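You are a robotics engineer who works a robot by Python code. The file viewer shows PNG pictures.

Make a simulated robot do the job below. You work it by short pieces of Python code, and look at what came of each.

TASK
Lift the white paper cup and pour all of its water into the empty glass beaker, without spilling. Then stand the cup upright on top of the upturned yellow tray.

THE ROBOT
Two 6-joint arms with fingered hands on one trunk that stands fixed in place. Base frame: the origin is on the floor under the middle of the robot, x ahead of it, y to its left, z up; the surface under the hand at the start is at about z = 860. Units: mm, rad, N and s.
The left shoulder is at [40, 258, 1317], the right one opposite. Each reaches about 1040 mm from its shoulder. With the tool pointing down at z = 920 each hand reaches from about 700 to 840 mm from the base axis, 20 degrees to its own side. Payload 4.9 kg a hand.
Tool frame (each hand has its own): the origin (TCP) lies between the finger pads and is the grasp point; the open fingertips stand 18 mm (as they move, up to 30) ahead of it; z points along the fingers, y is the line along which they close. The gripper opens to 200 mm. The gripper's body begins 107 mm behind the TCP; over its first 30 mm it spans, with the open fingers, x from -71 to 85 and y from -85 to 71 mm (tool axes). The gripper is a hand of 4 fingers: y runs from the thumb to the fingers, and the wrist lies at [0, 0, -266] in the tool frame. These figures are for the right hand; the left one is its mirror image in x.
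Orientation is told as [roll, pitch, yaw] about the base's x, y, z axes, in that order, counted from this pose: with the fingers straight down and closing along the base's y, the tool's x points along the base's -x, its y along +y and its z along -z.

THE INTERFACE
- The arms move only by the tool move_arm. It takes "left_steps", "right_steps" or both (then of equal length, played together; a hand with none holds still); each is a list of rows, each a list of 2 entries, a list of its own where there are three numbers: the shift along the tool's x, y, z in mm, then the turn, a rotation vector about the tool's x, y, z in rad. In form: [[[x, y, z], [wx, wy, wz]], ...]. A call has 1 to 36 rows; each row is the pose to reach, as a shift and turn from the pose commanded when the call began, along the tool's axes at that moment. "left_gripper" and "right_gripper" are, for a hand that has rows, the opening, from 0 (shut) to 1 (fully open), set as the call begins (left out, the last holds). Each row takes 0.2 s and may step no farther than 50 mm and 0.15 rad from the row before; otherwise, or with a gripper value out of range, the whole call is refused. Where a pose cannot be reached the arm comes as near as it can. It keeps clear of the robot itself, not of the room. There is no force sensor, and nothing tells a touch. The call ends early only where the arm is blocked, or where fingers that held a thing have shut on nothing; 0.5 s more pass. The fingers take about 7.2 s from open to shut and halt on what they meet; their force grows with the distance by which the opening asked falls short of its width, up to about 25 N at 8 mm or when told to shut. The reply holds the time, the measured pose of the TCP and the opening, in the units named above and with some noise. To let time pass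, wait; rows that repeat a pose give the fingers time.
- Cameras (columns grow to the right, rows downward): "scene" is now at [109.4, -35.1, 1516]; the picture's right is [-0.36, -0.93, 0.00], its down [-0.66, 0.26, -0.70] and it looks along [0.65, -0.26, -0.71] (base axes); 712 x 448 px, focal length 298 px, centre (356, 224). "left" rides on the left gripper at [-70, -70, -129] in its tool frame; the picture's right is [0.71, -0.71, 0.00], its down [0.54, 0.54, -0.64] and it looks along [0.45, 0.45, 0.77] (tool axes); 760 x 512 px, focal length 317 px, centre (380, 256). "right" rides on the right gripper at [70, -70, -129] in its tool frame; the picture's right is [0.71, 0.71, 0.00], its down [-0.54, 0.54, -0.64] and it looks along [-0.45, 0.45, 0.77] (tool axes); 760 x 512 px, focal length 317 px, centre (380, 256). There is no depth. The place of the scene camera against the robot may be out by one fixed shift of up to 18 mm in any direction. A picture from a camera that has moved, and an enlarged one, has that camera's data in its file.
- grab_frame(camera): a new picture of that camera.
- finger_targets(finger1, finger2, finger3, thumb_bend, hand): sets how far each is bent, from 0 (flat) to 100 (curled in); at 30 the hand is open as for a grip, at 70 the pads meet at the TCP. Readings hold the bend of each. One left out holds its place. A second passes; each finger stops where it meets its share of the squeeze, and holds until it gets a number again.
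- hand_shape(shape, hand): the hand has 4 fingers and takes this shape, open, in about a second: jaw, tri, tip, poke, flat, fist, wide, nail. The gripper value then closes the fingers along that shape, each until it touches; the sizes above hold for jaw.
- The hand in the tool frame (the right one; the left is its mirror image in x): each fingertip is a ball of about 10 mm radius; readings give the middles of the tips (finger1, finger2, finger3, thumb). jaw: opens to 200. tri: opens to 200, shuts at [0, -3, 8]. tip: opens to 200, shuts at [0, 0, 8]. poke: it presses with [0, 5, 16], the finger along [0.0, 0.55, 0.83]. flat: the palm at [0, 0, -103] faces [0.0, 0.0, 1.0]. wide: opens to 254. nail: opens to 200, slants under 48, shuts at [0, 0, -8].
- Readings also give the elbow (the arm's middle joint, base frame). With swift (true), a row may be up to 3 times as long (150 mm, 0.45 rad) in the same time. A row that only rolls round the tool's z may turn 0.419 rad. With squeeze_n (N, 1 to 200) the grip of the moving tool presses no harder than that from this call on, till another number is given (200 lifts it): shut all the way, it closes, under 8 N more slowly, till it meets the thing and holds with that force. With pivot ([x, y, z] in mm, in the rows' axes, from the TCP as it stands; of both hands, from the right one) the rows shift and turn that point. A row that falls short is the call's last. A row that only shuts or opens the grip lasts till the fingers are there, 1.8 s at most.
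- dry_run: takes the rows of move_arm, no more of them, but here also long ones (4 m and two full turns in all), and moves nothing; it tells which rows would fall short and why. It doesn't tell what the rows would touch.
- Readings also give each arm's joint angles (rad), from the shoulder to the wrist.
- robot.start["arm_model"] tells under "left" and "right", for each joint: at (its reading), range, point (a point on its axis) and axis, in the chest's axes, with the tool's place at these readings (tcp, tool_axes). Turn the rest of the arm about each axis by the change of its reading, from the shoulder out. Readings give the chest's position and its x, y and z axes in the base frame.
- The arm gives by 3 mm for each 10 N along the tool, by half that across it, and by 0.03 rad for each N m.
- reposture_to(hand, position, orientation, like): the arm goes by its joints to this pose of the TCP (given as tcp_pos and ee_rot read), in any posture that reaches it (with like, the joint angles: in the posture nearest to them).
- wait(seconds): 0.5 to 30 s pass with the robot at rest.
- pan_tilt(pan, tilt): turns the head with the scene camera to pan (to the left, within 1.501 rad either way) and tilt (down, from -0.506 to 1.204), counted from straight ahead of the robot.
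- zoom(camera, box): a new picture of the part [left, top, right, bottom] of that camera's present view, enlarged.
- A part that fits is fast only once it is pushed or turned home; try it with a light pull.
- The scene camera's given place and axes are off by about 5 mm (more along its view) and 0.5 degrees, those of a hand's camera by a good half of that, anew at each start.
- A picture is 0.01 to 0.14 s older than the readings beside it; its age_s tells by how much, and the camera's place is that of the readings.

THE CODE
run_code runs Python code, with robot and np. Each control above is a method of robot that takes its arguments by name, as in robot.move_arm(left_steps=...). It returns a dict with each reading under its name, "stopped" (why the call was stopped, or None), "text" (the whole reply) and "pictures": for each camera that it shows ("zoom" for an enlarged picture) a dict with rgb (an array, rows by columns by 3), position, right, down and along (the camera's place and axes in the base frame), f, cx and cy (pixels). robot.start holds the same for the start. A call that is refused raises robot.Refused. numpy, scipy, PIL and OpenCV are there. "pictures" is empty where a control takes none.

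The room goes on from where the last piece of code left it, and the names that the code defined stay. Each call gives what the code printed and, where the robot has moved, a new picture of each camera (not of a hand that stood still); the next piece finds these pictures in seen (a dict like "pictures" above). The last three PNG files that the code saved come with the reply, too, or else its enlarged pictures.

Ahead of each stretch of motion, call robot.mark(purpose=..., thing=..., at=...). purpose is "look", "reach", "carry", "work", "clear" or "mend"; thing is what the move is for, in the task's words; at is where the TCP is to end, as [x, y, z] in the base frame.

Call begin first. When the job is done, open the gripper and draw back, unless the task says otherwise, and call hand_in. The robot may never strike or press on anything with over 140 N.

Request:
begin()

```text
The code runs in /workdir/runs/start0.
time: 0.0
left_tcp_pos: [443.7, 405.4, 1200.9]
left_ee_rot: [0.0, -0.001, 0.001]
left_opening: 199.8
left_shape: jaw
left_bend: [30.0, 30.0, 30.0, 30.0]
left_fingertips: [[-109.6, -0.1, 8.2], [-0.2, 109.6, 7.6], [109.8, 0.0, 8.3], [-0.1, -110.3, 8.1]]
left_joint angles: [-0.024, 2.395, 0.0, 2.054, -1.223, 1.419, -1.63]
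left_elbow: [80.1, 511.7, 1589.4]
right_tcp_pos: [421.2, -479.4, 1275.8]
right_ee_rot: [-0.001, 0.001, -0.45]
right_opening: 199.9
right_shape: jaw
right_bend: [30.0, 30.0, 30.0, 30.0]
right_fingertips: [[108.9, 0.3, 7.6], [0.1, 108.6, 7.4], [-108.8, -0.4, 7.6], [0.3, -110.0, 7.9]]
right_joint angles: [0.19, 2.161, 0.0, 1.922, -1.562, 1.897, 1.703]
right_elbow: [32.6, -569.1, 1526.7]
chest position: [0.2, 0.2, 1316.7]
chest axes: [[1.0, 0.0, 0.0], [0.0, 1.0, 0.0], [0.0, 0.0, 1.0]]
head pan, tilt: [-0.374, 0.794]
at 0 s; pictures: scene, right, left
```

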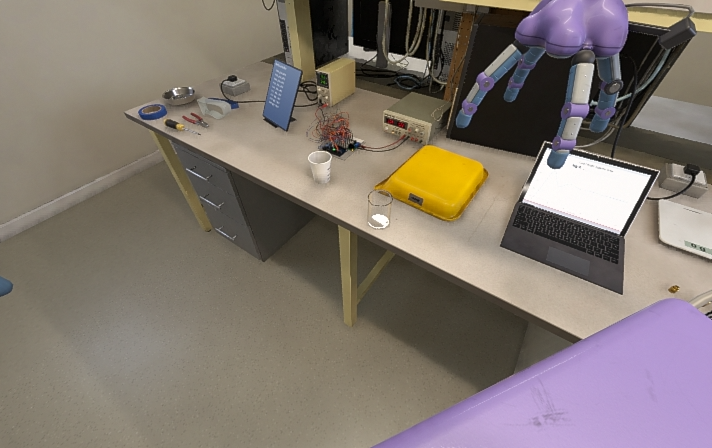

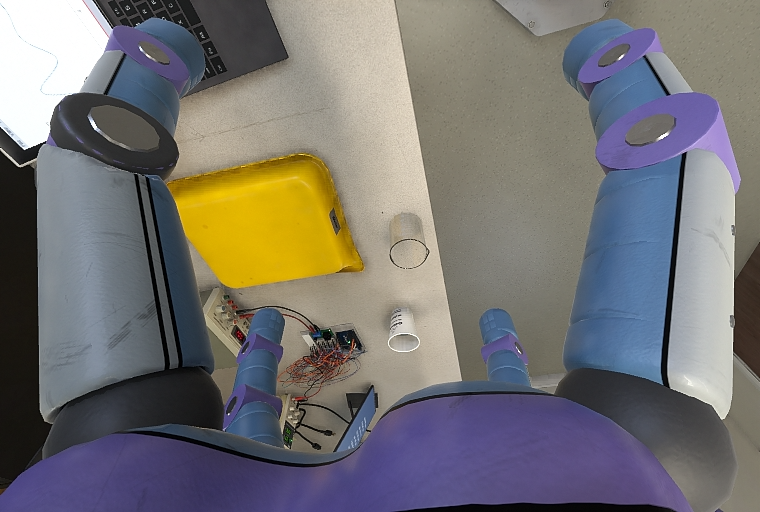

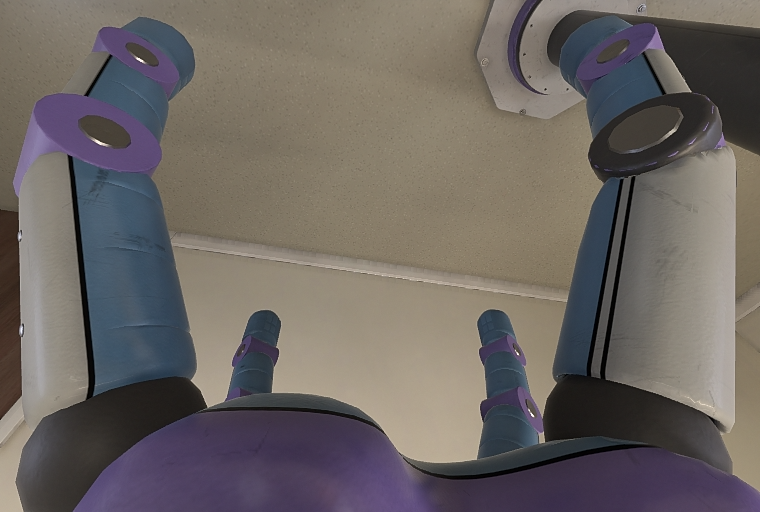

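```python
import json
s=robot.start
print(s.keys())
print(json.dumps(s['arm_model'],default=lambda o:np.array(o).tolist()))
for k,p in s['pictures'].items():
    print(k,{a:(b if a!='rgb' else b.shape) for a,b in p.items()})
from PIL import Image
z1=robot.zoom(camera='scene',box=[290,135,410,245])
z2=robot.zoom(camera='right',box=[335,200,485,365])
z3=robot.zoom(camera='scene',box=[350,125,510,240])
for z in (z1,z2,z3):
    print({a:(b if a!='rgb' else b.shape) for a,b in z['pictures']['zoom'].items()})
```

```text
dict_keys(['stopped', 'text', 'time', 'left_tcp_pos', 'left_ee_rot', 'left_opening', 'left_shape', 'left_bend', 'left_fingertips', 'left_joint angles', 'left_elbow', 'right_tcp_pos', 'right_ee_rot', 'right_opening', 'right_shape', 'right_bend', 'right_fingertips', 'right_joint angles', 'right_elbow', 'chest position', 'chest axes', 'head pan, tilt', 'pictures', 'arm_model'])
{"left": {"at": [-0.02443, 2.39442, 0.0, 2.05478, -1.22295, 1.41965, -1.62996], "range": [[-1.15192, 2.96706], [-0.40143, 2.56563], [0.0, 0.0], [0.03491, 2.51327], [-2.86234, 2.86234], [-2.86234, 2.86234], [-3.00197, 3.00197]], "point": [[40.0, 181.6, 0.0], [40.0, 258.1, 0.0], [42.0, 334.2, 82.1], [79.4, 511.7, 272.9], [206.8, 491.1, 247.6], [443.9, 405.6, 149.4], [443.9, 405.6, 94.4]], "axis": [[0.0, -1.0, 0.0], [0.9997, 0.0, -0.0244], [0.0, 0.0, 0.0], [-0.0165, 0.7337, -0.6793], [-0.8766, 0.3162, 0.3628], [-0.0517, 0.8643, 0.5002], [-0.0003, -0.0001, 1.0]], "slides": [false, false, false, false, false, false, false], "tcp": [444.0, 405.6, -116.3], "tool_axes": [[-1.0, -0.0005, -0.0003], [-0.0005, 1.0, 0.0001], [0.0003, 0.0001, -1.0]]}, "right": {"at": [0.19059, 2.16089, 0.0, 1.92231, -1.56277, 1.89647, 1.70257], "range": [[-1.15192, 2.96706], [-0.40143, 2.56563], [0.0, 0.0], [0.03491, 2.51327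], [-2.86234, 2.86234], [-2.86234, 2.86234], [-3.00197, 3.00197]], "point": [[40.0, -181.7, 0.0], [40.0, -258.1, 0.0], [28.2, -351.1, 61.2], [32.8, -568.2, 210.1], [162.7, -557.3, 227.7], [421.9, -479.9, 225.0], [421.9, -479.9, 170.0]], "axis": [[0.0, -1.0, 0.0], [-0.9819, 0.0, -0.1894], [0.0, 0.0, 0.0], [-0.1574, 0.5564, 0.8158], [0.9582, 0.286, -0.0102], [0.2712, 0.8224, -0.5001], [0.0, 0.0001, -1.0]], "slides": [false, false, false, false, false, false, false], "tcp": [421.9, -479.9, -40.7], "tool_axes": [[-0.9003, 0.4353, 0.0], [0.4353, 0.9003, 0.0001], [0.0, 0.0001, -1.0]]}}
scene {'position': array([ 109.4,  -35.1, 1516. ]), 'right': array([-0.3648, -0.9311,  0.    ]), 'down': array([-0.6641,  0.2602, -0.7009]), 'along': array([ 0.6525, -0.2557, -0.7133]), 'f': 298.4, 'cx': 356.0, 'cy': 224.0, 'age_s': 0.046, 'rgb': (448, 712, 3)}
right {'position': array([ 328.8, -512.5, 1405. ]), 'right': array([-3.288e-01,  9.444e-01, -5.000e-04]), 'down': array([0.7232, 0.2522, 0.643 ]), 'along': array([ 0.6073,  0.211 , -0.7659]), 'f': 317.3, 'cx': 380.0, 'cy': 256.0, 'age_s': 0.05, 'rgb': (512, 760, 3)}
left {'position': array([ 513.5,  335.6, 1329.9]), 'right': array([-7.067e-01, -7.075e-01, -6.000e-04]), 'down': array([-0.5423,  0.5412,  0.6427]), 'along': array([-0.4543,  0.4546, -0.7661]), 'f': 317.3, 'cx': 380.0, 'cy': 256.0, 'age_s': 0.027, 'rgb': (512, 760, 3)}
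{'position': array([ 109.4,  -35.1, 1516. ]), 'right': array([-0.3648, -0.9311,  0.    ]), 'down': array([-0.6641,  0.2602, -0.7009]), 'along': array([ 0.6525, -0.2557, -0.7133]), 'f': 1215.3, 'cx': 380.4, 'cy': 362.5, 'age_s': 0.046, 'rgb': (448, 712, 3)}
{'position': array([ 328.8, -512.5, 1405. ]), 'right': array([-3.288e-01,  9.444e-01, -5.000e-04]), 'down': array([0.7232, 0.2522, 0.643 ]), 'along': array([ 0.6073,  0.211 , -0.7659]), 'f': 984.7, 'cx': 286.9, 'cy': 173.8, 'age_s': 0.05, 'rgb': (512, 760, 3)}
{'position': array([ 109.4,  -35.1, 1516. ]), 'right': array([-0.3648, -0.9311,  0.    ]), 'down': array([-0.6641,  0.2602, -0.7009]), 'along': array([ 0.6525, -0.2557, -0.7133]), 'f': 1162.5, 'cx': 67.7, 'cy': 385.7, 'age_s': 0.046, 'rgb': (448, 712, 3)}
at 0 s; pictures: 002_zoom.png, 003_zoom.png, 004_zoom.png
```

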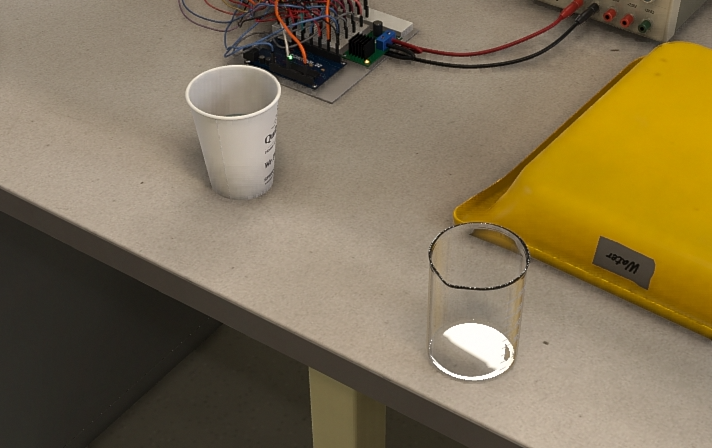

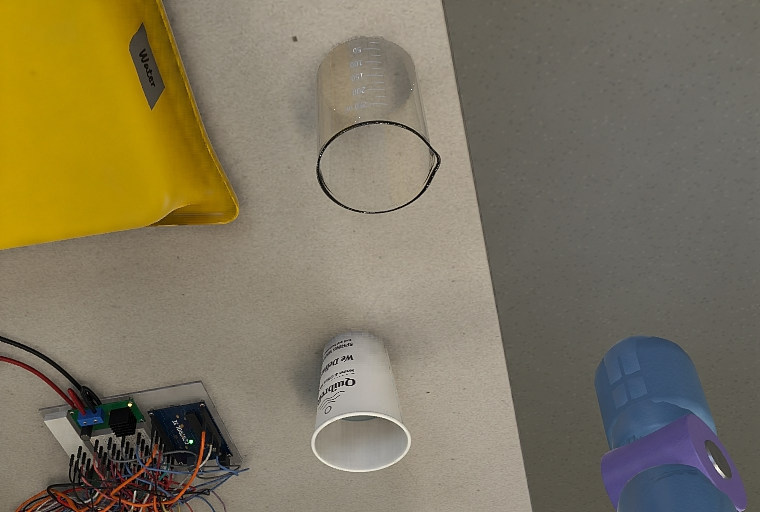

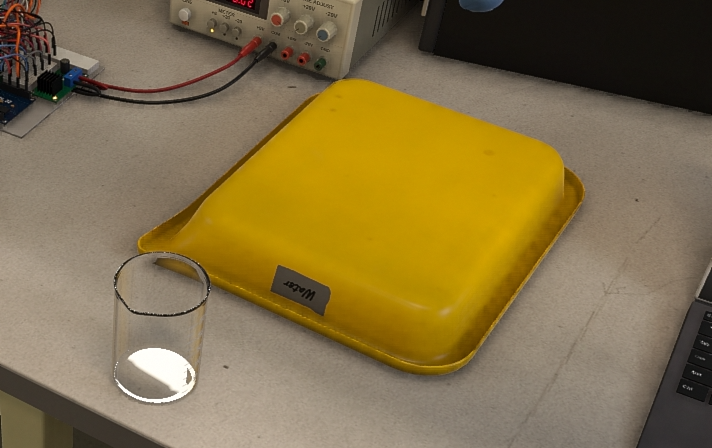

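```python
def ray(p,u,v):
    d=p['along']+p['right']*(u-p['cx'])/p['f']+p['down']*(v-p['cy'])/p['f']
    return np.array(p['position'],float),d/np.linalg.norm(d)
def onz(p,u,v,z):
    o,d=ray(p,u,v); return o+d*(z-o[2])/d[2]
def proj(p,X):
    X=np.atleast_2d(X)-p['position']
    w=X@p['along']
    return np.c_[p['cx']+p['f']*(X@p['right'])/w,p['cy']+p['f']*(X@p['down'])/w]
def tri(*obs):
    A=np.zeros((3,3));b=np.zeros(3);rs=[]
    for p,u,v in obs:
        o,d=ray(p,u,v);M=np.eye(3)-np.outer(d,d);A+=M;b+=M@o;rs.append((o,M))
    X=np.linalg.solve(A,b)
    return X,[float(np.linalg.norm(M@(X-o))) for o,M in rs]
np.set_printoptions(precision=3,suppress=True)
Z1,Z2,Z3=[z['pictures']['zoom'] for z in (z1,z2,z3)]
print('cup rim',tri((Z1,233.5,92),(Z2,361.5,442)))
print('beaker rim',tri((Z1,479,256),(Z2,375.5,167)))
print('beaker bottom',tri((Z1,471.5,351),(Z2,367,78)))
print('tray tip',tri((Z1,454,217),(Z2,237,219)))
print('speck',tri((Z1,545,343),(Z2,294.5,39)))
A=robot.zoom(camera='scene',box=[290,145,350,188])['pictures']['zoom']
B=robot.zoom(camera='right',box=[370,300,440,358])['pictures']['zoom']
C=robot.zoom(camera='scene',box=[350,185,410,235])['pictures']['zoom']
```

```text
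cup rim (array([ 944.28 , -236.637,  952.015]), [10.909902072756298, 10.909902072756225])
beaker rim (array([ 674.797, -336.387,  958.919]), [11.910980950656974, 11.910980950656976])
beaker bottom (array([ 673.349, -336.203,  867.543]), [12.065885960405458, 12.065885960405492])
tray tip (array([ 815.856, -382.735,  875.368]), [10.99297125510751, 10.992971255107594])
speck (array([ 660.975, -391.756,  867.277]), [12.34202184882624, 12.342021848826302])
at 0 s; pictures: 005_zoom.png, 006_zoom.png, 007_zoom.png
```

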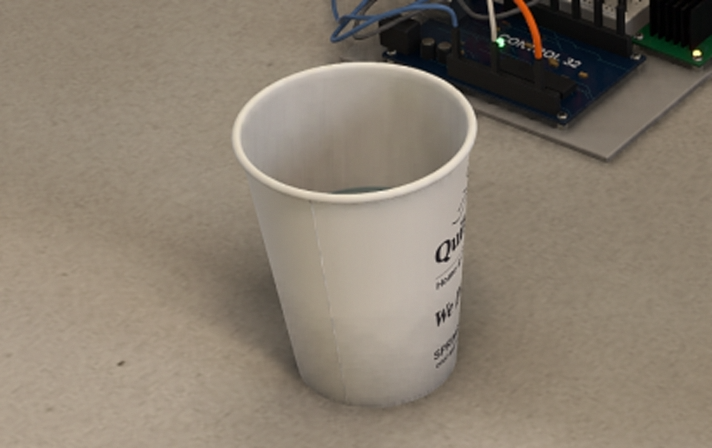

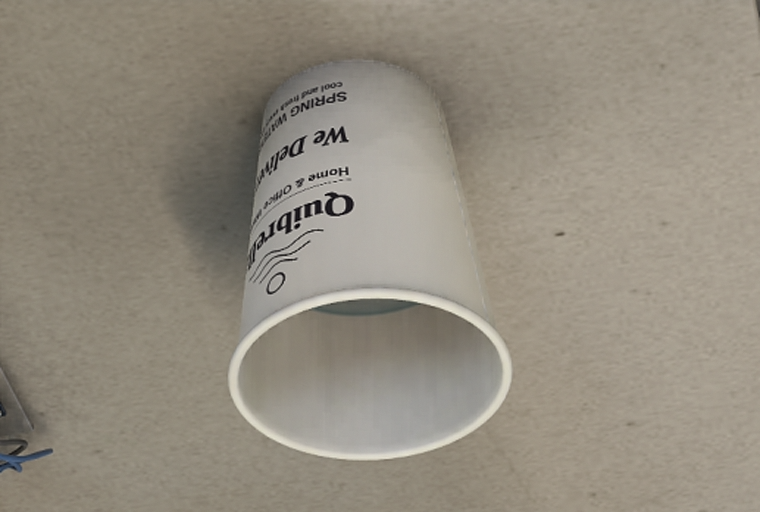

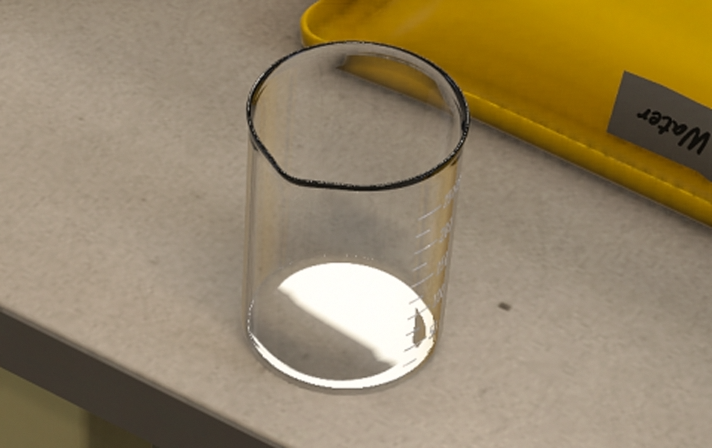

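```python
H=robot.zoom(camera='scene',box=[440,0,660,175])['pictures']['zoom']
D=robot.zoom(camera='right',box=[370,208,450,275])['pictures']['zoom']
H2=robot.zoom(camera='scene',box=[445,20,565,135])['pictures']['zoom']
print({a:b for a,b in H.items() if a!='rgb'})
```

```text
{'position': array([ 109.4,  -35.1, 1516. ]), 'right': array([-0.365, -0.931,  0.   ]), 'down': array([-0.664,  0.26 , -0.701]), 'along': array([ 0.652, -0.256, -0.713]), 'f': 763.9, 'cx': -140.6, 'cy': 573.4, 'age_s': 0.046}
at 0 s; pictures: 008_zoom.png, 009_zoom.png, 010_zoom.png
```

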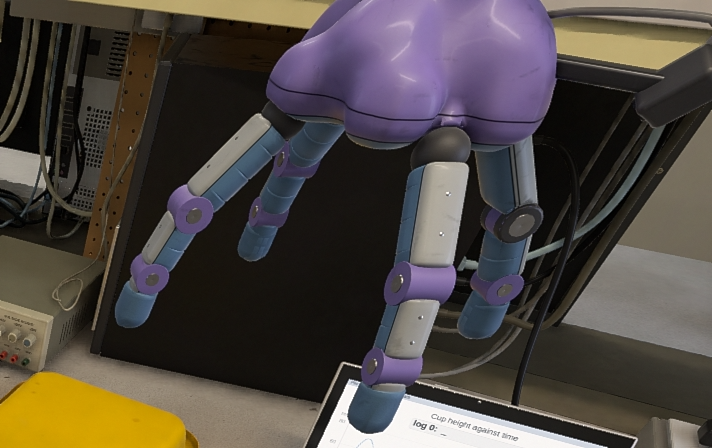

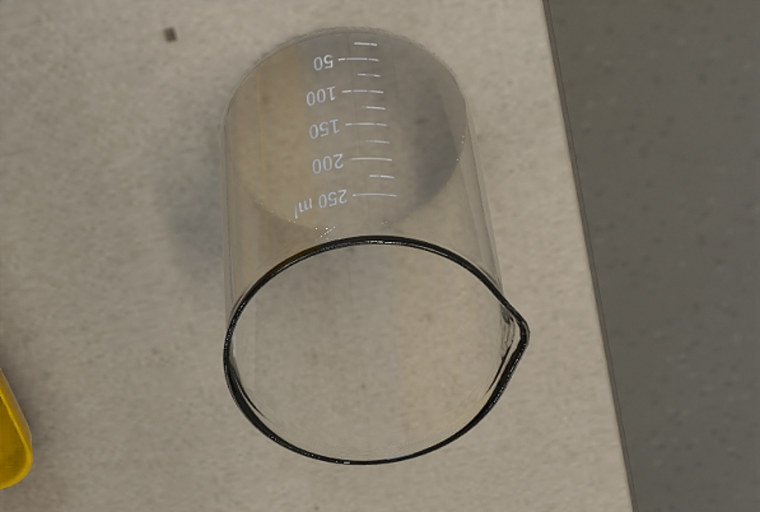

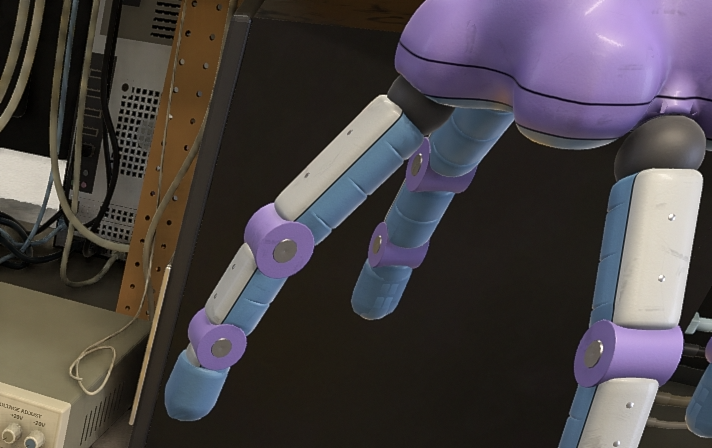

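```python
from scipy.spatial.transform import Rotation as Rot
from scipy.optimize import least_squares
R0=np.diag([-1.,1,-1])
def Rof(rpy): return Rot.from_euler('xyz',rpy).as_matrix()@R0
def rpy_of(R): return Rot.from_matrix(R@R0.T).as_euler('xyz')
Rr=Rof(s['right_ee_rot']); Pr=np.array(s['right_tcp_pos'])
PR=s['pictures']['right']; PS=s['pictures']['scene']
def toolplane(p,u,v,ax,val,R=Rr,P=Pr):
    o,d=ray(p,u,v); o=R.T@(o-P); d=R.T@d
    return o+d*(val-o[ax])/d[ax]
for yy in (-11,-13,-15):
    print(yy,toolplane(PR,650,129,1,yy),toolplane(PR,615,54,1,yy), toolplane(PR,231,407,1,yy),toolplane(PR,243,349,1,yy))
# fingertips in scene picture
tips=np.array(s['right_fingertips'])@Rr.T+Pr
print(proj(H,tips))
def fitc(p,pts,z):
    X=np.array([onz(p,u,v,z) for u,v in pts])[:,:2]
    r=least_squares(lambda q:np.hypot(*(X-q[:2]).T)-q[2],[*X.mean(0),35])
    return r.x,np.abs(r.fun).max()
cupB=[(229,376),(512,373),(370,288),(370,461),(265,319),(475,317),(270,436),(470,435)]
cupA=[(232,140),(478,122),(355,62),(350,203),(275,77),(440,77),(270,187),(440,178)]
bkD=[(224,360),(370,236),(360,465),(270,270),(265,436),(460,436),(460,265)]
bkC=[(247,110),(470,122),(355,41),(358,191),(285,55),(435,62),(435,174)]
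for z in (945,950,955,960):
    print(z,'cup',fitc(B,cupB,z),fitc(A,cupA,z))
    print(z,'bk',fitc(D,bkD,z),fitc(C,bkC,z))
for z in (855,860,865):
    print(z,'cupbot',fitc(B,[(267,103),(300,71),(355,59),(405,70),(440,105)],z),fitc(A,[(301,378),(330,399),(378,406),(425,395),(453,368)],z))
    print(z,'bkbot',fitc(D,[(225,120),(265,57),(350,27),(425,50),(466,110)],z),fitc(C,[(244,330),(275,374),(340,393),(405,378),(440,335)],z))
print('edge',[onz(PR,u,v,860) for u,v in [(395,0),(428,200),(460,378)]],[onz(PS,u,v,860) for u,v in [(125,112),(340,218),(580,336)]])
```

```text
-11 [ 94.413 -11.    -57.066] [107.332 -11.    -19.514] [-93.594 -11.    -57.802] [-107.548  -11.     -18.515]
-13 [ 93.551 -13.    -59.501] [106.033 -13.    -23.22 ] [-88.096 -13.    -60.212] [-101.579  -13.     -22.254]
-15 [ 92.69  -15.    -61.936] [104.734 -15.    -26.925] [-82.598 -15.    -62.622] [-95.609 -15.    -25.994]
[[392.234 442.384]
 [152.516 336.497]
 [273.158 270.111]
 [500.796 350.049]]
945 cup (array([ 937.099, -238.801,   39.907]), np.float64(1.0302180415698388)) (array([ 975.81 , -240.933,   41.422]), np.float64(1.642920861875723))
945 bk (array([ 672.664, -336.45 ,   36.09 ]), np.float64(1.1001485569374836)) (array([ 706.776, -345.791,   37.371]), np.float64(0.934508996199483))
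950 cup (array([ 930.487, -241.776,   39.473]), np.float64(1.0190200192080852)) (array([ 968.223, -239.131,   41.059]), np.float64(1.6285345144435084))
950 bk (array([ 668.926, -338.363,   35.698]), np.float64(1.0881904213379485)) (array([ 701.545, -343.07 ,   37.044]), np.float64(0.9263259050564727))
955 cup (array([ 923.875, -244.751,   39.04 ]), np.float64(1.0078219972172278)) (array([ 960.637, -237.328,   40.696]), np.float64(1.61414816685717))
955 bk (array([ 665.188, -340.277,   35.306]), np.float64(1.0762322843422893)) (array([ 696.314, -340.35 ,   36.717]), np.float64(0.918142814393974))
960 cup (array([ 917.263, -247.726,   38.606]), np.float64(0.9966239752546358)) (array([ 953.05 , -235.526,   40.334]), np.float64(1.599761819670995))
960 bk (array([ 661.451, -342.191,   34.913]), np.float64(1.064274147979667)) (array([ 691.083, -337.629,   36.39 ]), np.float64(0.9099597228554259))
855 cupbot (array([ 934.5  , -240.354,   26.836]), np.float64(0.2839666425836036)) (array([ 971.898, -240.1  ,   27.905]), np.float64(0.35435213185333225))
855 bkbot (array([ 667.92 , -338.361,   33.173]), np.float64(0.24075326262406804)) (array([ 701.197, -342.206,   34.567]), np.float64(0.412898959150084))
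860 cupbot (array([ 928.994, -242.828,   26.592]), np.float64(0.2813851277029187)) (array([ 965.373, -238.549,   27.694]), np.float64(0.35167170725727104))
860 bkbot (array([ 664.837, -339.944,   32.871]), np.float64(0.2385645967245651)) (array([ 696.721, -339.883,   34.306]), np.float64(0.409775669178309))
865 cupbot (array([ 923.487, -245.302,   26.348]), np.float64(0.2788036128587166)) (array([ 958.849, -236.998,   27.483]), np.float64(0.34899128267641544))
865 bkbot (array([ 661.754, -341.527,   32.569]), np.float64(0.23637593062856155)) (array([ 692.244, -337.56 ,   34.044]), np.float64(0.40665237861371395))
edge [array([ 332.31 , -490.369,  860.   ]), array([ 595.223, -320.793,  860.   ]), array([1171.798,   61.16 ,  860.   ])] [array([1834.773,  500.259,  860.   ]), array([ 752.459, -233.068,  860.   ]), array([ 196.338, -610.888,  860.   ])]
at 0 s; pictures: none, as the robot has not moved
```

```python
E=robot.zoom(camera='right',box=[160,140,380,300])['pictures']['zoom']
F=robot.zoom(camera='right',box=[290,305,380,370])['pictures']['zoom']
G=robot.zoom(camera='scene',box=[305,118,385,168])['pictures']['zoom']
```

```text
at 0 s; pictures: 011_zoom.png, 012_zoom.png, 013_zoom.png
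```

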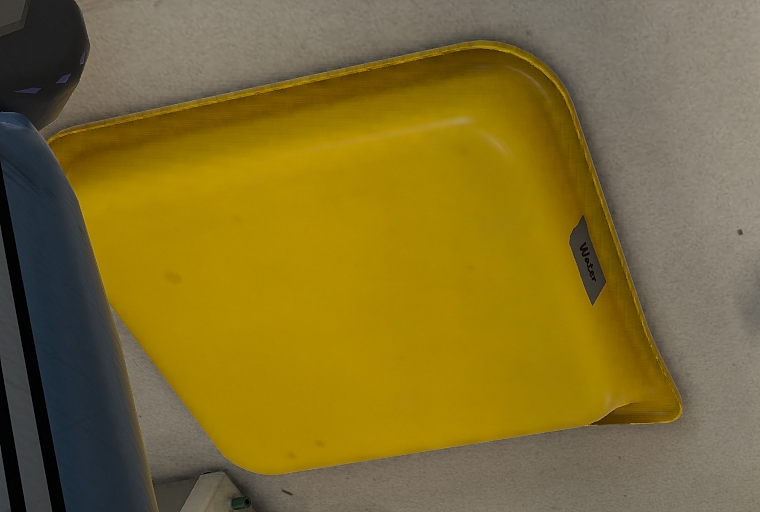

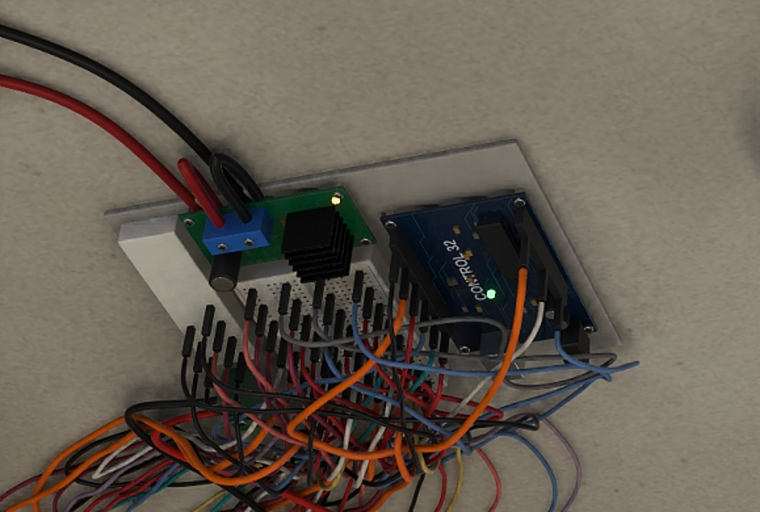

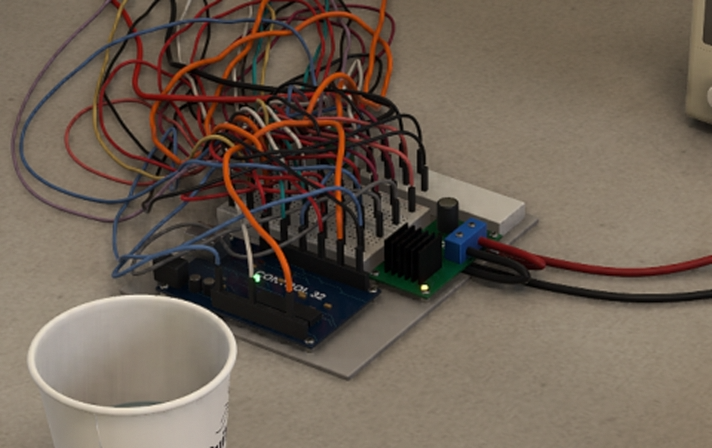

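```python
pairs={'gled':((G,256.5,278.5),(F,491,294)),'yled':((G,424.5,287.5),(F,336,200.5)),'plate':((G,349,376),(F,516.5,141.5)),'plate2':((G,538,217),(F,104,213)),
'speck':((C,504.5,306),(D,169.5,34.5)),'speck2':((A,121,363.5),(B,560,234)),
'stain':((Z3,489,152),(E,172,277)),'stain2':((Z3,335,110),(E,319.5,443)),'stain3':((Z3,339,96.5),(E,291.5,455.5)),'stain4':((Z3,371,239),(E,470.5,268)),
'lab1':((Z3,277,264.5),(E,593,305)),'lab2':((Z3,323.5,316),(E,583,215.5))}
tipobs=[(375,411),(131,312),(253,248),(478,321)]
def adj(p,dp,dr):
    q=dict(p);M=Rot.from_rotvec(dr).as_matrix()
    q['position']=p['position']+dp
    for k in('right','down','along'): q[k]=M@p[k]
    return q
def res(x):
    r=[*(x[0:3]/11),*(x[3:6]/0.006),*(x[6:9]/2.2),*(x[9:12]/0.0035)]
    for i,(k,(a,b)) in enumerate(pairs.items()):
        X=x[12+3*i:15+3*i]
        pa=adj(a[0],x[0:3],x[3:6]);pb=adj(b[0],x[6:9],x[9:12])
        r+=list((proj(pa,X)[0]-a[1:])/pa['f']/0.0006);r+=list((proj(pb,X)[0]-b[1:])/pb['f']/0.0006)
        if k=='speck': z1_=X[2]; r.append((X[2]-860)/5)
        if k=='speck2': r.append((X[2]-z1_)/0.3)
    r+=list(((proj(adj(H,x[0:3],x[3:6]),tips)-tipobs)/2.5).ravel())
    return np.array(r)
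x0=np.r_[np.zeros(12),np.concatenate([tri(a,b)[0] for a,b in pairs.values()])]
sol=least_squares(res,x0,x_scale='jac');x=sol.x
print(x[:12],sol.cost);print(sol.fun)
for i,k in enumerate(pairs):print(k,x[12+3*i:15+3*i])
cal=x[:12].copy()
aS=lambda p:adj(p,cal[0:3],cal[3:6]); aR=lambda p:adj(p,cal[6:9],cal[9:12])
for z in (945,950,955):
    print(z,'cup',fitc(aR(B),cupB,z)[0],fitc(aS(A),cupA,z)[0])
    print(z,'bk',fitc(aR(D),bkD,z)[0],fitc(aS(C),bkC,z)[0])
for z in (855,860):
    print(z,'cupbot',fitc(aR(B),[(267,103),(300,71),(355,59),(405,70),(440,105)],z)[0],fitc(aS(A),[(301,378),(330,399),(378,406),(425,395),(453,368)],z)[0])
for z in (900,905,910,915): print(z,'water far edge',onz(aR(B),365,316,z),onz(aS(A),362,187,z))
# finger2 geometry
for nm,(u,v),xx in [('pip',(284,250),13),('dip',(221,348),11.5),('tip',(190,397),0),('base',(425,92),0)]:
    print(nm,toolplane(aS(H2),u,v,0,xx))
print('f1 base',toolplane(aS(H),441,152,1,0),toolplane(aS(H),397,284,1,13),toolplane(aS(H),373,368,1,11.5))
print('thumb',toolplane(aS(H),521,226,0,13),toolplane(aS(H),504,292,0,11.5))
```

```text
[-11.457  -3.623  -8.936   0.003   0.004  -0.011   1.711   0.318  -0.255
  -0.002  -0.001   0.   ] 10.308630422822857
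[-1.042 -0.329 -0.812  0.468  0.652 -1.753  0.778  0.145 -0.116 -0.536
 -0.429  0.026 -0.162 -0.496  0.039 -0.397 -0.116 -0.33   0.024 -0.258
  0.13   0.349 -0.024  0.281  0.317  0.936 -0.068  0.711  0.243 -0.014
  0.121  0.139  0.438 -0.316 -0.09  -0.19  -0.317  0.104  0.508  0.815
 -0.008  0.556 -0.28  -0.596  0.023 -0.418 -0.141 -0.308  0.013 -0.214
 -0.513 -0.806  0.007 -0.597  0.532  0.882 -0.014  0.684 -0.102 -0.148
 -0.    -0.117 -1.948  0.195  0.999 -0.345  0.661 -0.621  0.522  0.426]
gled [1087.628 -343.377  870.766]
yled [1051.741 -409.199  871.349]
plate [1007.338 -357.211  865.468]
plate2 [1097.088 -483.582  863.895]
speck [ 652.8   -396.263  862.19 ]
speck2 [ 959.147 -163.032  862.221]
stain [ 766.443 -713.842  908.42 ]
stain2 [ 874.172 -619.173  911.873]
stain3 [ 895.32  -636.805  909.722]
stain4 [ 699.098 -547.486  910.779]
lab1 [ 714.117 -471.724  894.722]
lab2 [ 668.383 -492.228  870.262]
945 cup [ 939.672 -239.206   39.936] [ 940.543 -247.252   40.341]
945 bk [ 674.999 -336.988   36.096] [ 677.257 -347.379   36.478]
950 cup [ 933.047 -242.175   39.501] [ 933.048 -245.397   39.982]
950 bk [ 671.253 -338.893   35.704] [ 672.104 -344.633   36.153]
955 cup [ 926.422 -245.144   39.067] [ 925.552 -243.542   39.623]
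955 bk [ 667.506 -340.799   35.311] [ 666.95  -341.887   35.829]
855 cupbot [ 937.125 -240.929   26.826] [ 939.221 -246.876   27.42 ]
860 cupbot [ 931.607 -243.396   26.582] [ 932.77 -245.28   27.21]
900 water far edge [ 970.805 -225.676  900.   ] [ 973.379 -256.19   900.   ]
905 water far edge [ 964.462 -228.514  905.   ] [ 966.168 -254.399  905.   ]
910 water far edge [ 958.12  -231.352  910.   ] [ 958.958 -252.608  910.   ]
915 water far edge [ 951.777 -234.19   915.   ] [ 951.748 -250.817  915.   ]
pip [ 13.     93.066 -58.355]
dip [ 11.5   105.845 -18.91 ]
tip [  0.    109.46    8.155]
base [   0.      56.075 -108.816]
f1 base [  57.83    -0.    -107.248] [ 96.544  13.    -58.442] [109.67   11.5   -19.201]
thumb [ 13.    -90.794 -56.723] [  11.5   -105.072  -17.293]
at 0 s; pictures: none, as the robot has not moved
```

```python
am=s['arm_model']['right']
q_at=np.array(am['at']);AX=np.array(am['axis'],float);PT=np.array(am['point'],float);RNG=np.array(am['range'])
for i in range(7):
    if i!=2: AX[i]/=np.linalg.norm(AX[i])
CH=np.array([0,0,1316.7])
TA=np.array(am['tool_axes']).T
def rv(v): return Rot.from_rotvec(v).as_matrix()
def rod(a,t):
    K=np.array([[0,-a[2],a[1]],[a[2],0,-a[0]],[-a[1],a[0],0]]);return np.eye(3)+np.sin(t)*K+(1-np.cos(t))*K@K
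def fk(q,full=False):
    R=np.eye(3);t=np.zeros(3);pts=[];axs=[]
    for i in range(7):
        pts.append(R@PT[i]+t+CH);axs.append(R@AX[i])
        if i==2: continue
        M=rod(AX[i],q[i]-q_at[i]); t=R@(PT[i]-M@PT[i])+t; R=R@M
    P=R@np.array(am['tcp'])+t+CH
    return (P,R@TA,np.array(pts),np.array(axs)) if full else (P,R@TA)
J=[0,1,3,4,5,6]
def ik(P,R,q0,it=60,lim=True):
    q=np.array(q0,float)
    for _ in range(it):
        p,r,pts,axs=fk(q,True)
        e=np.r_[(P-p)/300,Rot.from_matrix(R@r.T).as_rotvec()]
        if np.linalg.norm(e)<1e-5:break
        Jm=np.array([np.r_[np.cross(axs[i],p-pts[i])/300,axs[i]] for i in J]).T
        dq=np.linalg.solve(Jm.T@Jm+1e-4*np.eye(6),Jm.T@e)
        dq*=min(1,0.3/np.abs(dq).max())
        q[J]+=dq
        if lim:q=np.clip(q,RNG[:,0],RNG[:,1])
    return q,float(np.linalg.norm(e))
def allik(P,R,n=40,seed=0):
    rg=np.random.default_rng(seed);out=[]
    for _ in range(n):
        q,e=ik(P,R,rg.uniform(RNG[:,0],RNG[:,1]))
        if e<1e-3 and not any(np.abs(q-o).max()<0.05 for o in out): out.append(q)
    return out
d2r=np.pi/180
def Rz(a):return rv([0,0,a*d2r])
def Ry(a):return rv([0,a*d2r,0])
def Rx(a):return rv([a*d2r,0,0])
def Rg(yaw,th,roll): return Rz(yaw)@Ry(-th)@Rz(roll)@R0
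q0=np.array(s['right_joint angles']);print(fk(q0)[0])
cup=np.array([928,-244.,862])
for th in (30,35,40,45,50,60):
  for roll in (-45,45):
    R=Rg(0,th,roll);P=cup+[0,0,48]-R[:,2]*12
    w=P-266*R[:,2]
    print(th,roll,'wristdist',round(np.linalg.norm(w-[40,-258.1,1316.7])))
    for q in allik(P,R,25): print('   ',q,fk(q,True)[2][3])
```

```text
[ 421.763 -479.764 1275.87 ]
30 -45 wristdist 767
    [ 1.132 -0.019  0.     0.428  0.318 -1.217 -0.43 ] [ 391.696 -251.089 1187.794]
    [ 1.132 -0.019  0.     0.427  2.788  1.217  2.041] [ 391.706 -251.079 1187.823]
30 45 wristdist 767
    [ 1.132 -0.019  0.     0.428  0.318 -1.218 -2.001] [ 391.664 -251.091 1187.708]
    [ 1.132 -0.019  0.     0.427  2.788  1.217  0.47 ] [ 391.675 -251.081 1187.736]
35 -45 wristdist 750
    [ 0.988 -0.02   0.     0.662  0.315 -1.222 -0.43 ] [ 369.512 -250.673 1138.591]
    [ 0.988 -0.02   0.     0.662  2.783  1.221  2.038] [ 369.52  -250.663 1138.606]
35 45 wristdist 750
    [ 0.988 -0.02   0.     0.663  0.315 -1.222 -2.001] [ 369.488 -250.675 1138.548]
    [ 0.988 -0.02   0.     0.662  2.783  1.221  0.467] [ 369.493 -250.665 1138.557]
40 -45 wristdist 735
    [ 0.89  -0.021  0.     0.801  0.294 -1.166 -0.45 ] [ 350.581 -250.302 1107.333]
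    [ 0.89  -0.021  0.     0.801  2.799  1.165  2.055] [ 350.588 -250.292 1107.344]
40 45 wristdist 735
    [ 0.89  -0.021  0.     0.802  0.294 -1.166 -2.02 ] [ 350.559 -250.304 1107.301]
    [ 0.89  -0.021  0.     0.801  2.799  1.165  0.484] [ 350.567 -250.294 1107.312]
45 -45 wristdist 723
    [ 0.811 -0.022  0.     0.899  0.265 -1.083 -0.476] [ 333.074 -249.974 1083.467]
    [ 0.811 -0.022  0.     0.899  2.822  1.082  2.081] [ 333.081 -249.963 1083.477]
45 45 wristdist 723
    [ 0.811 -0.022  0.     0.899  0.265 -1.083 -2.047] [ 333.054 -249.976 1083.442]
    [ 0.811 -0.022  0.     0.899  2.822  1.082  0.51 ] [ 333.061 -249.965 1083.451]
50 -45 wristdist 713
    [ 0.744 -0.022  0.     0.97   0.231 -0.982 -0.507] [ 316.776 -249.698 1064.35 ]
    [ 0.744 -0.023  0.     0.969  2.85   0.981  2.112] [ 316.783 -249.687 1064.359]
50 45 wristdist 713
    [ 0.744 -0.022  0.     0.97   0.231 -0.982 -2.078] [ 316.755 -249.7   1064.327]
    [ 0.744 -0.023  0.     0.969  2.85   0.981  0.541] [ 316.765 -249.69  1064.338]
60 -45 wristdist 701
    [ 0.638 -0.023  0.     1.046  0.156 -0.74  -0.574] [ 288.465 -249.352 1036.442]
60 45 wristdist 701
    [ 0.638 -0.023  0.     1.046  0.156 -0.74  -2.145] [ 288.45  -249.355 1036.429]
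at 0 s; pictures: none, as the robot has not moved
```

```python
bk=np.array([666,-342,957.]);TH=29;HG=52
def cupR(psi,t): return Rz(psi)@Ry(t)
def tool_from_cup(Cb,Rc,roll,th=TH,hg=HG,zt=10):
    Rt=Rg(0,th,roll); return Cb+Rc@(np.array([0,0,hg])-Rt[:,2]*zt),Rc@Rt
LIP=np.array([39,0,92.])
for roll in(-45,-135):
    print('roll',roll)
    P,R=tool_from_cup(cup,np.eye(3),roll);q,e=ik(P,R,[1.1,0,0,.4,.3,-1.2,0]);print('grasp',q,e)
    for off in ([-10,0,40],[-30,0,90],[-70,0,150],[-120,0,170]):
        q1,e=ik(P+off,R,q);print(' pre',off,q1,round(e,4))
    for a in np.linspace(0,1,9):
        p_,r_=fk(q0+(q1-q0)*a);print('    ',p_,r_[:,2])
    for psi,t,back,up in [(-30,0,120,45),(-60,0,70,45),(-85,15,45,40),(-100,30,28,32),(-108,45,14,26),(-110,60,12,22),(-110,80,12,16),(-110,95,10,15),(-110,112,8,15),(-110,60,10,40),(-90,30,0,70)]:
        Rc=cupR(psi,t);L=bk+Rz(psi)@[-back,0,up]
        P,R=tool_from_cup(L-Rc@LIP,Rc,roll);q,e=ik(P,R,q);f=fk(q,True);print(psi,t,q,round(e,4),f[2][3],f[2][5])
    for psi in (-90,-70,-50):
        P,R=tool_from_cup(np.array([750,-590,910]),cupR(psi,0),roll);q,e=ik(P,R,q);print('tray',psi,q,round(e,4))
print('tray top',[onz(aS(Z3),u,v,908) for u,v in[(345,78),(565,150),(445,315),(205,212)]])
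print('laptop',[onz(aS(PS),u,v,870) for u,v in[(501,246),(622,292),(520,202),(622,238)]], 'monitor',[onz(aS(PS),u,v,862) for u,v in[(447,138),(535,157)]])
print('screen top',tri((aS(PS),545,141),(aR(PR),20,167)))
```

```text
roll -45
grasp [ 1.192 -0.018  0.     0.325  0.309 -1.187 -0.439] 2.6068461131419585e-06
 pre [-10, 0, 40] [ 1.089 -0.02   0.     0.621  0.39  -1.425 -0.361] 0.0
 pre [-30, 0, 90] [ 1.027 -0.021  0.     0.862  0.48  -1.656 -0.273] 0.0
 pre [-70, 0, 150] [ 0.964 -0.025  0.     1.141  0.614 -1.951 -0.139] 0.0
 pre [-120, 0, 170] [ 0.864 -0.029  0.     1.389  0.733 -2.175 -0.019] 0.0
     [ 421.763 -479.764 1275.87 ] [-0.001  0.001 -1.   ]
     [ 539.732 -425.627 1307.736] [ 0.438  0.417 -0.796]
     [ 632.89  -411.465 1412.267] [ 0.74   0.623 -0.254]
     [ 688.852 -480.587 1512.23 ] [0.849 0.429 0.31 ]
     [ 728.624 -596.062 1519.698] [ 0.846 -0.046  0.532]
     [ 776.34  -663.566 1414.198] [ 0.837 -0.458  0.299]
     [ 824.742 -610.437 1257.487] [ 0.824 -0.534 -0.19 ]
     [ 840.061 -445.66  1135.804] [ 0.717 -0.295 -0.632]
     [ 803.152 -244.    1092.746] [ 0.485  0.    -0.875]
-30 0 [ 0.065 -0.401  0.     2.244  0.106 -2.157  0.117] 0.0399 [  94.972 -112.266  976.015] [ 412.659 -199.096 1201.752]
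-60 0 [ 0.375 -0.401  0.     1.795 -0.045 -2.282  0.815] 0.0171 [ 196.312 -112.266 1009.04 ] [ 545.07  -134.296 1202.182]
-85 15 [ 1.179  0.144  0.     1.057  2.862 -2.862  3.002] 1.9472 [ 393.861 -311.81  1206.004] [ 724.95  -344.039 1426.806]
-100 30 [ 1.029  0.23   0.     1.177  2.862 -2.862  3.002] 1.5426 [ 368.25  -343.064 1157.361] [ 703.873 -384.691 1369.581]
-108 45 [ 0.872  0.318  0.     1.294  2.862 -2.862  3.002] 1.1587 [ 332.502 -374.66  1113.693] [ 675.015 -418.461 1314.141]
-110 60 [ 0.656  0.342  0.     1.428  1.756 -2.389  2.204] 0.0 [ 280.47  -383.406 1058.188] [ 640.074 -413.297 1229.09 ]
-110 80 [ 0.542  0.508  0.     1.398  1.975 -1.99   1.901] 0.0 [ 236.193 -439.688 1054.231] [ 612.631 -488.696 1177.955]
-110 95 [ 0.468  0.582  0.     1.32   2.207 -1.8    1.666] 0.0 [ 209.844 -463.394 1053.331] [ 595.762 -535.04  1126.462]
-110 112 [ 0.425  0.596  0.     1.176  2.515 -1.749  1.431] 0.0 [ 197.158 -467.598 1048.805] [ 582.851 -570.511 1056.729]
-110 60 [ 0.679  0.35   0.     1.438  1.806 -2.441  2.261] 0.0 [ 285.577 -386.08  1064.373] [ 639.39  -415.176 1247.09 ]
-90 30 [ 1.155  0.256  0.     1.035  2.862 -2.862  3.002] 1.5811 [ 383.528 -352.459 1200.767] [ 719.749 -410.93  1408.009]
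tray -90 [ 1.582  0.414  0.     0.335  2.862 -2.862  3.002] 2.7974
tray -70 [ 1.567  0.387  0.     0.335  2.862 -2.862  3.002] 2.8891
tray -50 [ 1.54   0.358  0.     0.335  2.862 -2.862  3.002] 2.9983
roll -135
grasp [ 1.192 -0.018  0.     0.325  0.309 -1.187  1.131] 4.771067297661148e-06
 pre [-10, 0, 40] [ 1.089 -0.02   0.     0.621  0.39  -1.425  1.21 ] 0.0
 pre [-30, 0, 90] [ 1.027 -0.021  0.     0.862  0.48  -1.656  1.298] 0.0
 pre [-70, 0, 150] [ 0.964 -0.025  0.     1.141  0.614 -1.951  1.431] 0.0
 pre [-120, 0, 170] [ 0.864 -0.029  0.     1.389  0.734 -2.175  1.552] 0.0
     [ 421.763 -479.764 1275.87 ] [-0.001  0.001 -1.   ]
     [ 539.726 -425.628 1307.736] [ 0.438  0.417 -0.796]
     [ 632.884 -411.465 1412.263] [ 0.74   0.623 -0.254]
     [ 688.849 -480.582 1512.225] [0.849 0.429 0.31 ]
     [ 728.626 -596.053 1519.7  ] [ 0.846 -0.046  0.532]
     [ 776.346 -663.56  1414.207] [ 0.837 -0.458  0.299]
     [ 824.751 -610.436 1257.498] [ 0.824 -0.534 -0.19 ]
     [ 840.07 -445.66 1135.81] [ 0.717 -0.295 -0.632]
     [ 803.152 -244.    1092.746] [ 0.485  0.    -0.875]
-30 0 [ 0.065 -0.401  0.     2.244  0.106 -2.158  1.688] 0.0396 [  94.97  -112.266  976.014] [ 412.648 -199.102 1201.762]
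-60 0 [ 0.375 -0.401  0.     1.795 -0.045 -2.282  2.385] 0.017 [ 196.296 -112.266 1009.032] [ 545.047 -134.311 1202.186]
-85 15 [ 0.672 -0.176  0.     1.466  0.942 -2.862  3.002] 0.4966 [ 294.258 -192.914 1049.381] [ 646.907 -179.86  1236.164]
-100 30 [ 0.733  0.001  0.     1.416  1.438 -2.862  3.002] 0.9146 [ 314.098 -258.612 1061.307] [ 665.125 -258.662 1251.562]
-108 45 [ 0.731  0.19   0.     1.39   1.654 -2.745  3.002] 0.9633 [ 309.056 -328.406 1065.659] [ 664.105 -347.86  1247.257]
-110 60 [ 0.656  0.342  0.     1.428  1.756 -2.389  3.002] 0.7724 [ 280.434 -383.427 1058.164] [ 640.043 -413.31  1229.056]
-110 80 [ 0.542  0.508  0.     1.398  1.975 -1.99   3.002] 0.4703 [ 236.155 -439.706 1054.215] [ 612.598 -488.699 1177.931]
-110 95 [ 0.468  0.583  0.     1.32   2.207 -1.8    3.002] 0.2347 [ 209.809 -463.408 1053.319] [ 595.731 -535.036 1126.448]
-110 112 [ 0.425  0.596  0.     1.176  2.515 -1.749  3.001] 0.0 [ 197.125 -467.609 1048.794] [ 582.824 -570.502 1056.724]
-110 60 [ 0.679  0.35   0.     1.438  1.806 -2.44   3.002] 0.8294 [ 285.538 -386.104 1064.347] [ 639.357 -415.191 1247.053]
-90 30 [ 0.634  0.12   0.     1.818  2.127 -2.862  3.002] 1.4143 [ 285.801 -302.622 1037.495] [ 564.658 -294.741 1323.136]
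tray -90 [ 1.031  0.289  0.     0.71   0.315 -1.994  2.732] 0.0
tray -70 [ 0.847  0.346  0.     1.022  0.453 -1.967  2.385] 0.0
tray -50 [ 0.727  0.431  0.     1.195  0.624 -1.883  2.035] 0.0
tray top [array([ 923.476, -661.127,  908.   ]), array([ 744.625, -779.442,  908.   ]), array([ 600.449, -551.915,  908.   ]), array([ 784.541, -439.995,  908.   ])]
laptop [array([ 442.778, -611.695,  870.   ]), array([ 215.503, -784.196,  870.   ]), array([ 566.886, -794.619,  870.   ]), array([ 337.311, -950.966,  870.   ])] monitor [array([1003.413, -815.053,  862.   ]), array([  755.377, -1047.972,   862.   ])]
screen top (array([ 644.118, -887.178, 1025.802]), [0.4211714160149409, 0.42117141601489927])
at 0 s; pictures: none, as the robot has not moved
```

```python
SH=np.array([40,-258.1,1316.7])
for psi in (0,10,20,30,40,50,60,70):
    row=[]
    for th in (28,32,36,40,45,50,55,60,70,80):
        R=Rg(psi,th,-45);P=cup+[0,0,54]-R[:,2]*10
        w=P-266*R[:,2];dist=np.linalg.norm(w-SH)
        if dist>783: row.append('   --    ');continue
        q,e=ik(P,R,[1.0,0.1,0,0.5,-3.1,1.3,1.5],lim=False)
        row.append('%.2f/%d'%(q[4],dist))
    print(psi,row)
print('post',onz(aS(PS),305,78,862))
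```

```text
0 ['-3.47/774', '-3.50/760', '-3.50/747', '-3.49/735', '-3.46/722', '-3.44/712', '-3.40/705', '-3.37/700', '-3.31/699', '-3.29/710']
10 ['-3.35/776', '-3.36/762', '-3.34/749', '-3.30/738', '-3.25/725', '-3.18/715', '-3.11/708', '-3.03/704', '-2.77/703', '-2.14/714']
20 ['-3.20/782', '-3.21/769', '-3.18/757', '-3.13/747', '-3.05/735', '-2.96/726', '-2.85/720', '-2.73/716', '-2.38/717', '-1.81/728']
30 ['   --    ', '-3.03/781', '-3.02/771', '-2.97/762', '-2.87/752', '-2.76/745', '-2.64/740', '-2.49/737', '-2.14/739', '-1.69/751']
40 ['   --    ', '   --    ', '   --    ', '-2.88/781', '-2.65/774', '-2.59/769', '-2.47/766', '-2.32/765', '-1.99/769', '-1.67/782']
50 ['   --    ', '   --    ', '   --    ', '   --    ', '   --    ', '   --    ', '   --    ', '   --    ', '   --    ', '   --    ']
60 ['   --    ', '   --    ', '   --    ', '   --    ', '   --    ', '   --    ', '   --    ', '   --    ', '   --    ', '   --    ']
70 ['   --    ', '   --    ', '   --    ', '   --    ', '   --    ', '   --    ', '   --    ', '   --    ', '   --    ', '   --    ']
post [1879.561 -440.733  862.   ]
at 0 s; pictures: none, as the robot has not moved
```

```python
def devi(qa,qb):
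    ps=np.array([fk(qa+(qb-qa)*a)[0] for a in np.linspace(0,1,41)])
    d=ps[-1]-ps[0];tt=np.clip((ps-ps[0])@d/(d@d),0,1)
    return np.linalg.norm(ps-ps[0]-tt[:,None]*d,axis=1).max(),ps[:,2].min(),ps[:,2].max(),np.linalg.norm(np.diff(ps,axis=0),axis=1).sum()
for P in ([860,-260,1150],[900,-300,1180],[800,-330,1180],[860,-400,1200],[880,-330,1250]):
  for th in (50,70,85,100):
   for psi in (0,20):
    q1,e=ik(np.array(P,float),Rg(psi,th,-45),[.7,0,0,1.4,.3,-1,-.4])
    print(P,th,psi,q1,round(e,3),np.round(devi(q0,q1)))
```

```text
[860, -260, 1150] 50 0 [ 0.816  0.004  0.     1.469  0.52  -1.694 -0.271] 0.0 [ 357. 1150. 1517. 1118.]
[860, -260, 1150] 50 20 [ 0.848  0.152  0.     1.397  0.94  -1.702 -0.566] 0.0 [ 385. 1150. 1544. 1209.]
[860, -260, 1150] 70 0 [ 0.589  0.005  0.     1.636  0.327 -1.178 -0.463] 0.0 [ 265. 1150. 1449.  905.]
[860, -260, 1150] 70 20 [ 0.626  0.213  0.     1.551  0.93  -1.19  -0.801] 0.0 [ 306. 1150. 1490. 1025.]
[860, -260, 1150] 85 0 [ 0.465  0.005  0.     1.643  0.192 -0.725 -0.597] 0.0 [ 203. 1150. 1397.  776.]
[860, -260, 1150] 85 20 [ 0.506  0.226  0.     1.553  1.015 -0.778 -1.098] 0.0 [ 263. 1150. 1460.  944.]
[860, -260, 1150] 100 0 [ 0.404  0.005  0.     1.548  0.065 -0.239 -0.726] 0.0 [ 154. 1150. 1353.  679.]
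[860, -260, 1150] 100 20 [ 0.45   0.204  0.     1.458  1.508 -0.459 -1.77 ] 0.0 [ 263. 1150. 1471. 1002.]
[900, -300, 1180] 50 0 [ 0.961  0.081  0.     1.276  0.571 -1.632 -0.321] 0.0 [ 391. 1180. 1553. 1189.]
[900, -300, 1180] 50 20 [ 1.006  0.201  0.     1.172  0.967 -1.642 -0.659] 0.0 [ 426. 1180. 1581. 1300.]
[900, -300, 1180] 70 0 [ 0.726  0.095  0.     1.482  0.416 -1.157 -0.48 ] 0.0 [ 295. 1180. 1489.  967.]
[900, -300, 1180] 70 20 [ 0.773  0.265  0.     1.365  1.011 -1.178 -0.874] 0.0 [ 344. 1180. 1532. 1110.]
[900, -300, 1180] 85 0 [ 0.599  0.097  0.     1.507  0.293 -0.723 -0.609] 0.0 [ 232. 1180. 1440.  834.]
[900, -300, 1180] 85 20 [ 0.651  0.28   0.     1.384  1.131 -0.794 -1.172] 0.0 [ 301. 1180. 1504. 1031.]
[900, -300, 1180] 100 0 [ 0.535  0.09   0.     1.423  0.213 -0.247 -0.787] 0.0 [ 185. 1180. 1400.  740.]
[900, -300, 1180] 100 20 [ 0.593  0.26   0.     1.298  1.626 -0.505 -1.821] 0.0 [ 303. 1180. 1513. 1091.]
[800, -330, 1180] 50 0 [ 0.746  0.201  0.     1.686  0.806 -1.892 -0.156] 0.0 [ 344. 1180. 1541. 1066.]
[800, -330, 1180] 50 20 [ 0.772  0.363  0.     1.59   1.209 -1.839 -0.442] 0.0 [ 368. 1180. 1561. 1134.]
[800, -330, 1180] 70 0 [ 0.505  0.246  0.     1.848  0.577 -1.326 -0.339] 0.0 [ 258. 1180. 1471.  861.]
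[800, -330, 1180] 70 20 [ 0.528  0.477  0.     1.73   1.148 -1.228 -0.679] 0.0 [ 288. 1180. 1501.  942.]
[800, -330, 1180] 85 0 [ 0.361  0.25   0.     1.863  0.385 -0.855 -0.455] 0.0 [ 201. 1180. 1414.  731.]
[800, -330, 1180] 85 20 [ 0.387  0.499  0.     1.738  1.163 -0.774 -0.947] 0.0 [ 243. 1180. 1463.  848.]
[800, -330, 1180] 100 0 [ 0.279  0.226  0.     1.784  0.168 -0.365 -0.541] 0.0 [ 153. 1180. 1362.  624.]
[800, -330, 1180] 100 20 [ 0.316  0.451  0.     1.66   1.549 -0.425 -1.566] 0.0 [ 239. 1180. 1466.  877.]
[860, -400, 1200] 50 0 [ 0.917  0.302  0.     1.388  0.835 -1.731 -0.309] 0.0 [ 386. 1200. 1582. 1163.]
[860, -400, 1200] 50 20 [ 0.973  0.408  0.     1.241  1.207 -1.73  -0.656] 0.0 [ 425. 1200. 1608. 1274.]
[860, -400, 1200] 70 0 [ 0.67   0.362  0.     1.585  0.693 -1.213 -0.446] 0.0 [ 294. 1200. 1517.  947.]
[860, -400, 1200] 70 20 [ 0.725  0.509  0.     1.417  1.271 -1.206 -0.88 ] 0.0 [ 343. 1200. 1556. 1084.]
[860, -400, 1200] 85 0 [ 0.53   0.374  0.     1.615  0.552 -0.766 -0.56 ] 0.0 [ 235. 1200. 1466.  814.]
[860, -400, 1200] 85 20 [ 0.59   0.532  0.     1.437  1.4   -0.808 -1.185] 0.0 [ 302. 1200. 1528. 1005.]
[860, -400, 1200] 100 0 [ 0.456  0.347  0.     1.543  0.458 -0.296 -0.748] 0.0 [ 194. 1200. 1426.  724.]
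[860, -400, 1200] 100 20 [ 0.524  0.495  0.     1.364  1.864 -0.541 -1.804] 0.0 [ 303. 1200. 1534. 1053.]
[880, -330, 1250] 50 0 [ 1.043  0.144  0.     1.323  0.707 -1.807 -0.255] 0.0 [ 400. 1250. 1596. 1202.]
[880, -330, 1250] 50 20 [ 1.089  0.263  0.     1.208  1.085 -1.805 -0.568] 0.0 [ 435. 1250. 1620. 1306.]
[880, -330, 1250] 70 0 [ 0.796  0.176  0.     1.557  0.553 -1.336 -0.412] 0.0 [ 302. 1250. 1536.  978.]
[880, -330, 1250] 70 20 [ 0.84   0.347  0.     1.428  1.106 -1.323 -0.76 ] 0.0 [ 347. 1250. 1570. 1102.]
[880, -330, 1250] 85 0 [ 0.65   0.186  0.     1.612  0.417 -0.907 -0.536] 0.0 [ 236. 1250. 1487.  838.]
[880, -330, 1250] 85 20 [ 0.696  0.375  0.     1.476  1.158 -0.917 -1.002] 0.0 [ 295. 1250. 1536.  996.]
[880, -330, 1250] 100 0 [ 0.559  0.177  0.     1.564  0.291 -0.437 -0.678] 0.0 [ 184. 1250. 1441.  729.]
[880, -330, 1250] 100 20 [ 0.611  0.357  0.     1.428  1.451 -0.564 -1.489] 0.0 [ 278. 1250. 1526.  989.]
at 0 s; pictures: none, as the robot has not moved
```

```python
P1=np.array([830,-280,1140.]);R1=Rg(-10,83,-45)
q1,e=ik(P1,R1,[.7,0,0,1.4,.3,-1,-.4]);print(q1,e,devi(q0,q1))
robot.mark(purpose='reach',thing='white paper cup',at=[923,-244,923])
def show(r): print(r['text'])
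try:
    r=robot.reposture_to(hand='right',position=P1.tolist(),orientation=rpy_of(R1).tolist(),like=q1.tolist());show(r)
except robot.Refused as ex: print('refused',ex)
```

```text
[ 0.404 -0.07   0.     1.731 -0.112 -0.818 -0.36 ] 1.3413438091909856e-08 (np.float64(186.64921249298135), np.float64(1140.0000001021062), np.float64(1371.1106416020612), np.float64(716.8594417401971))
refused it found no way there; nothing moved
at 0 s; pictures: scene
```

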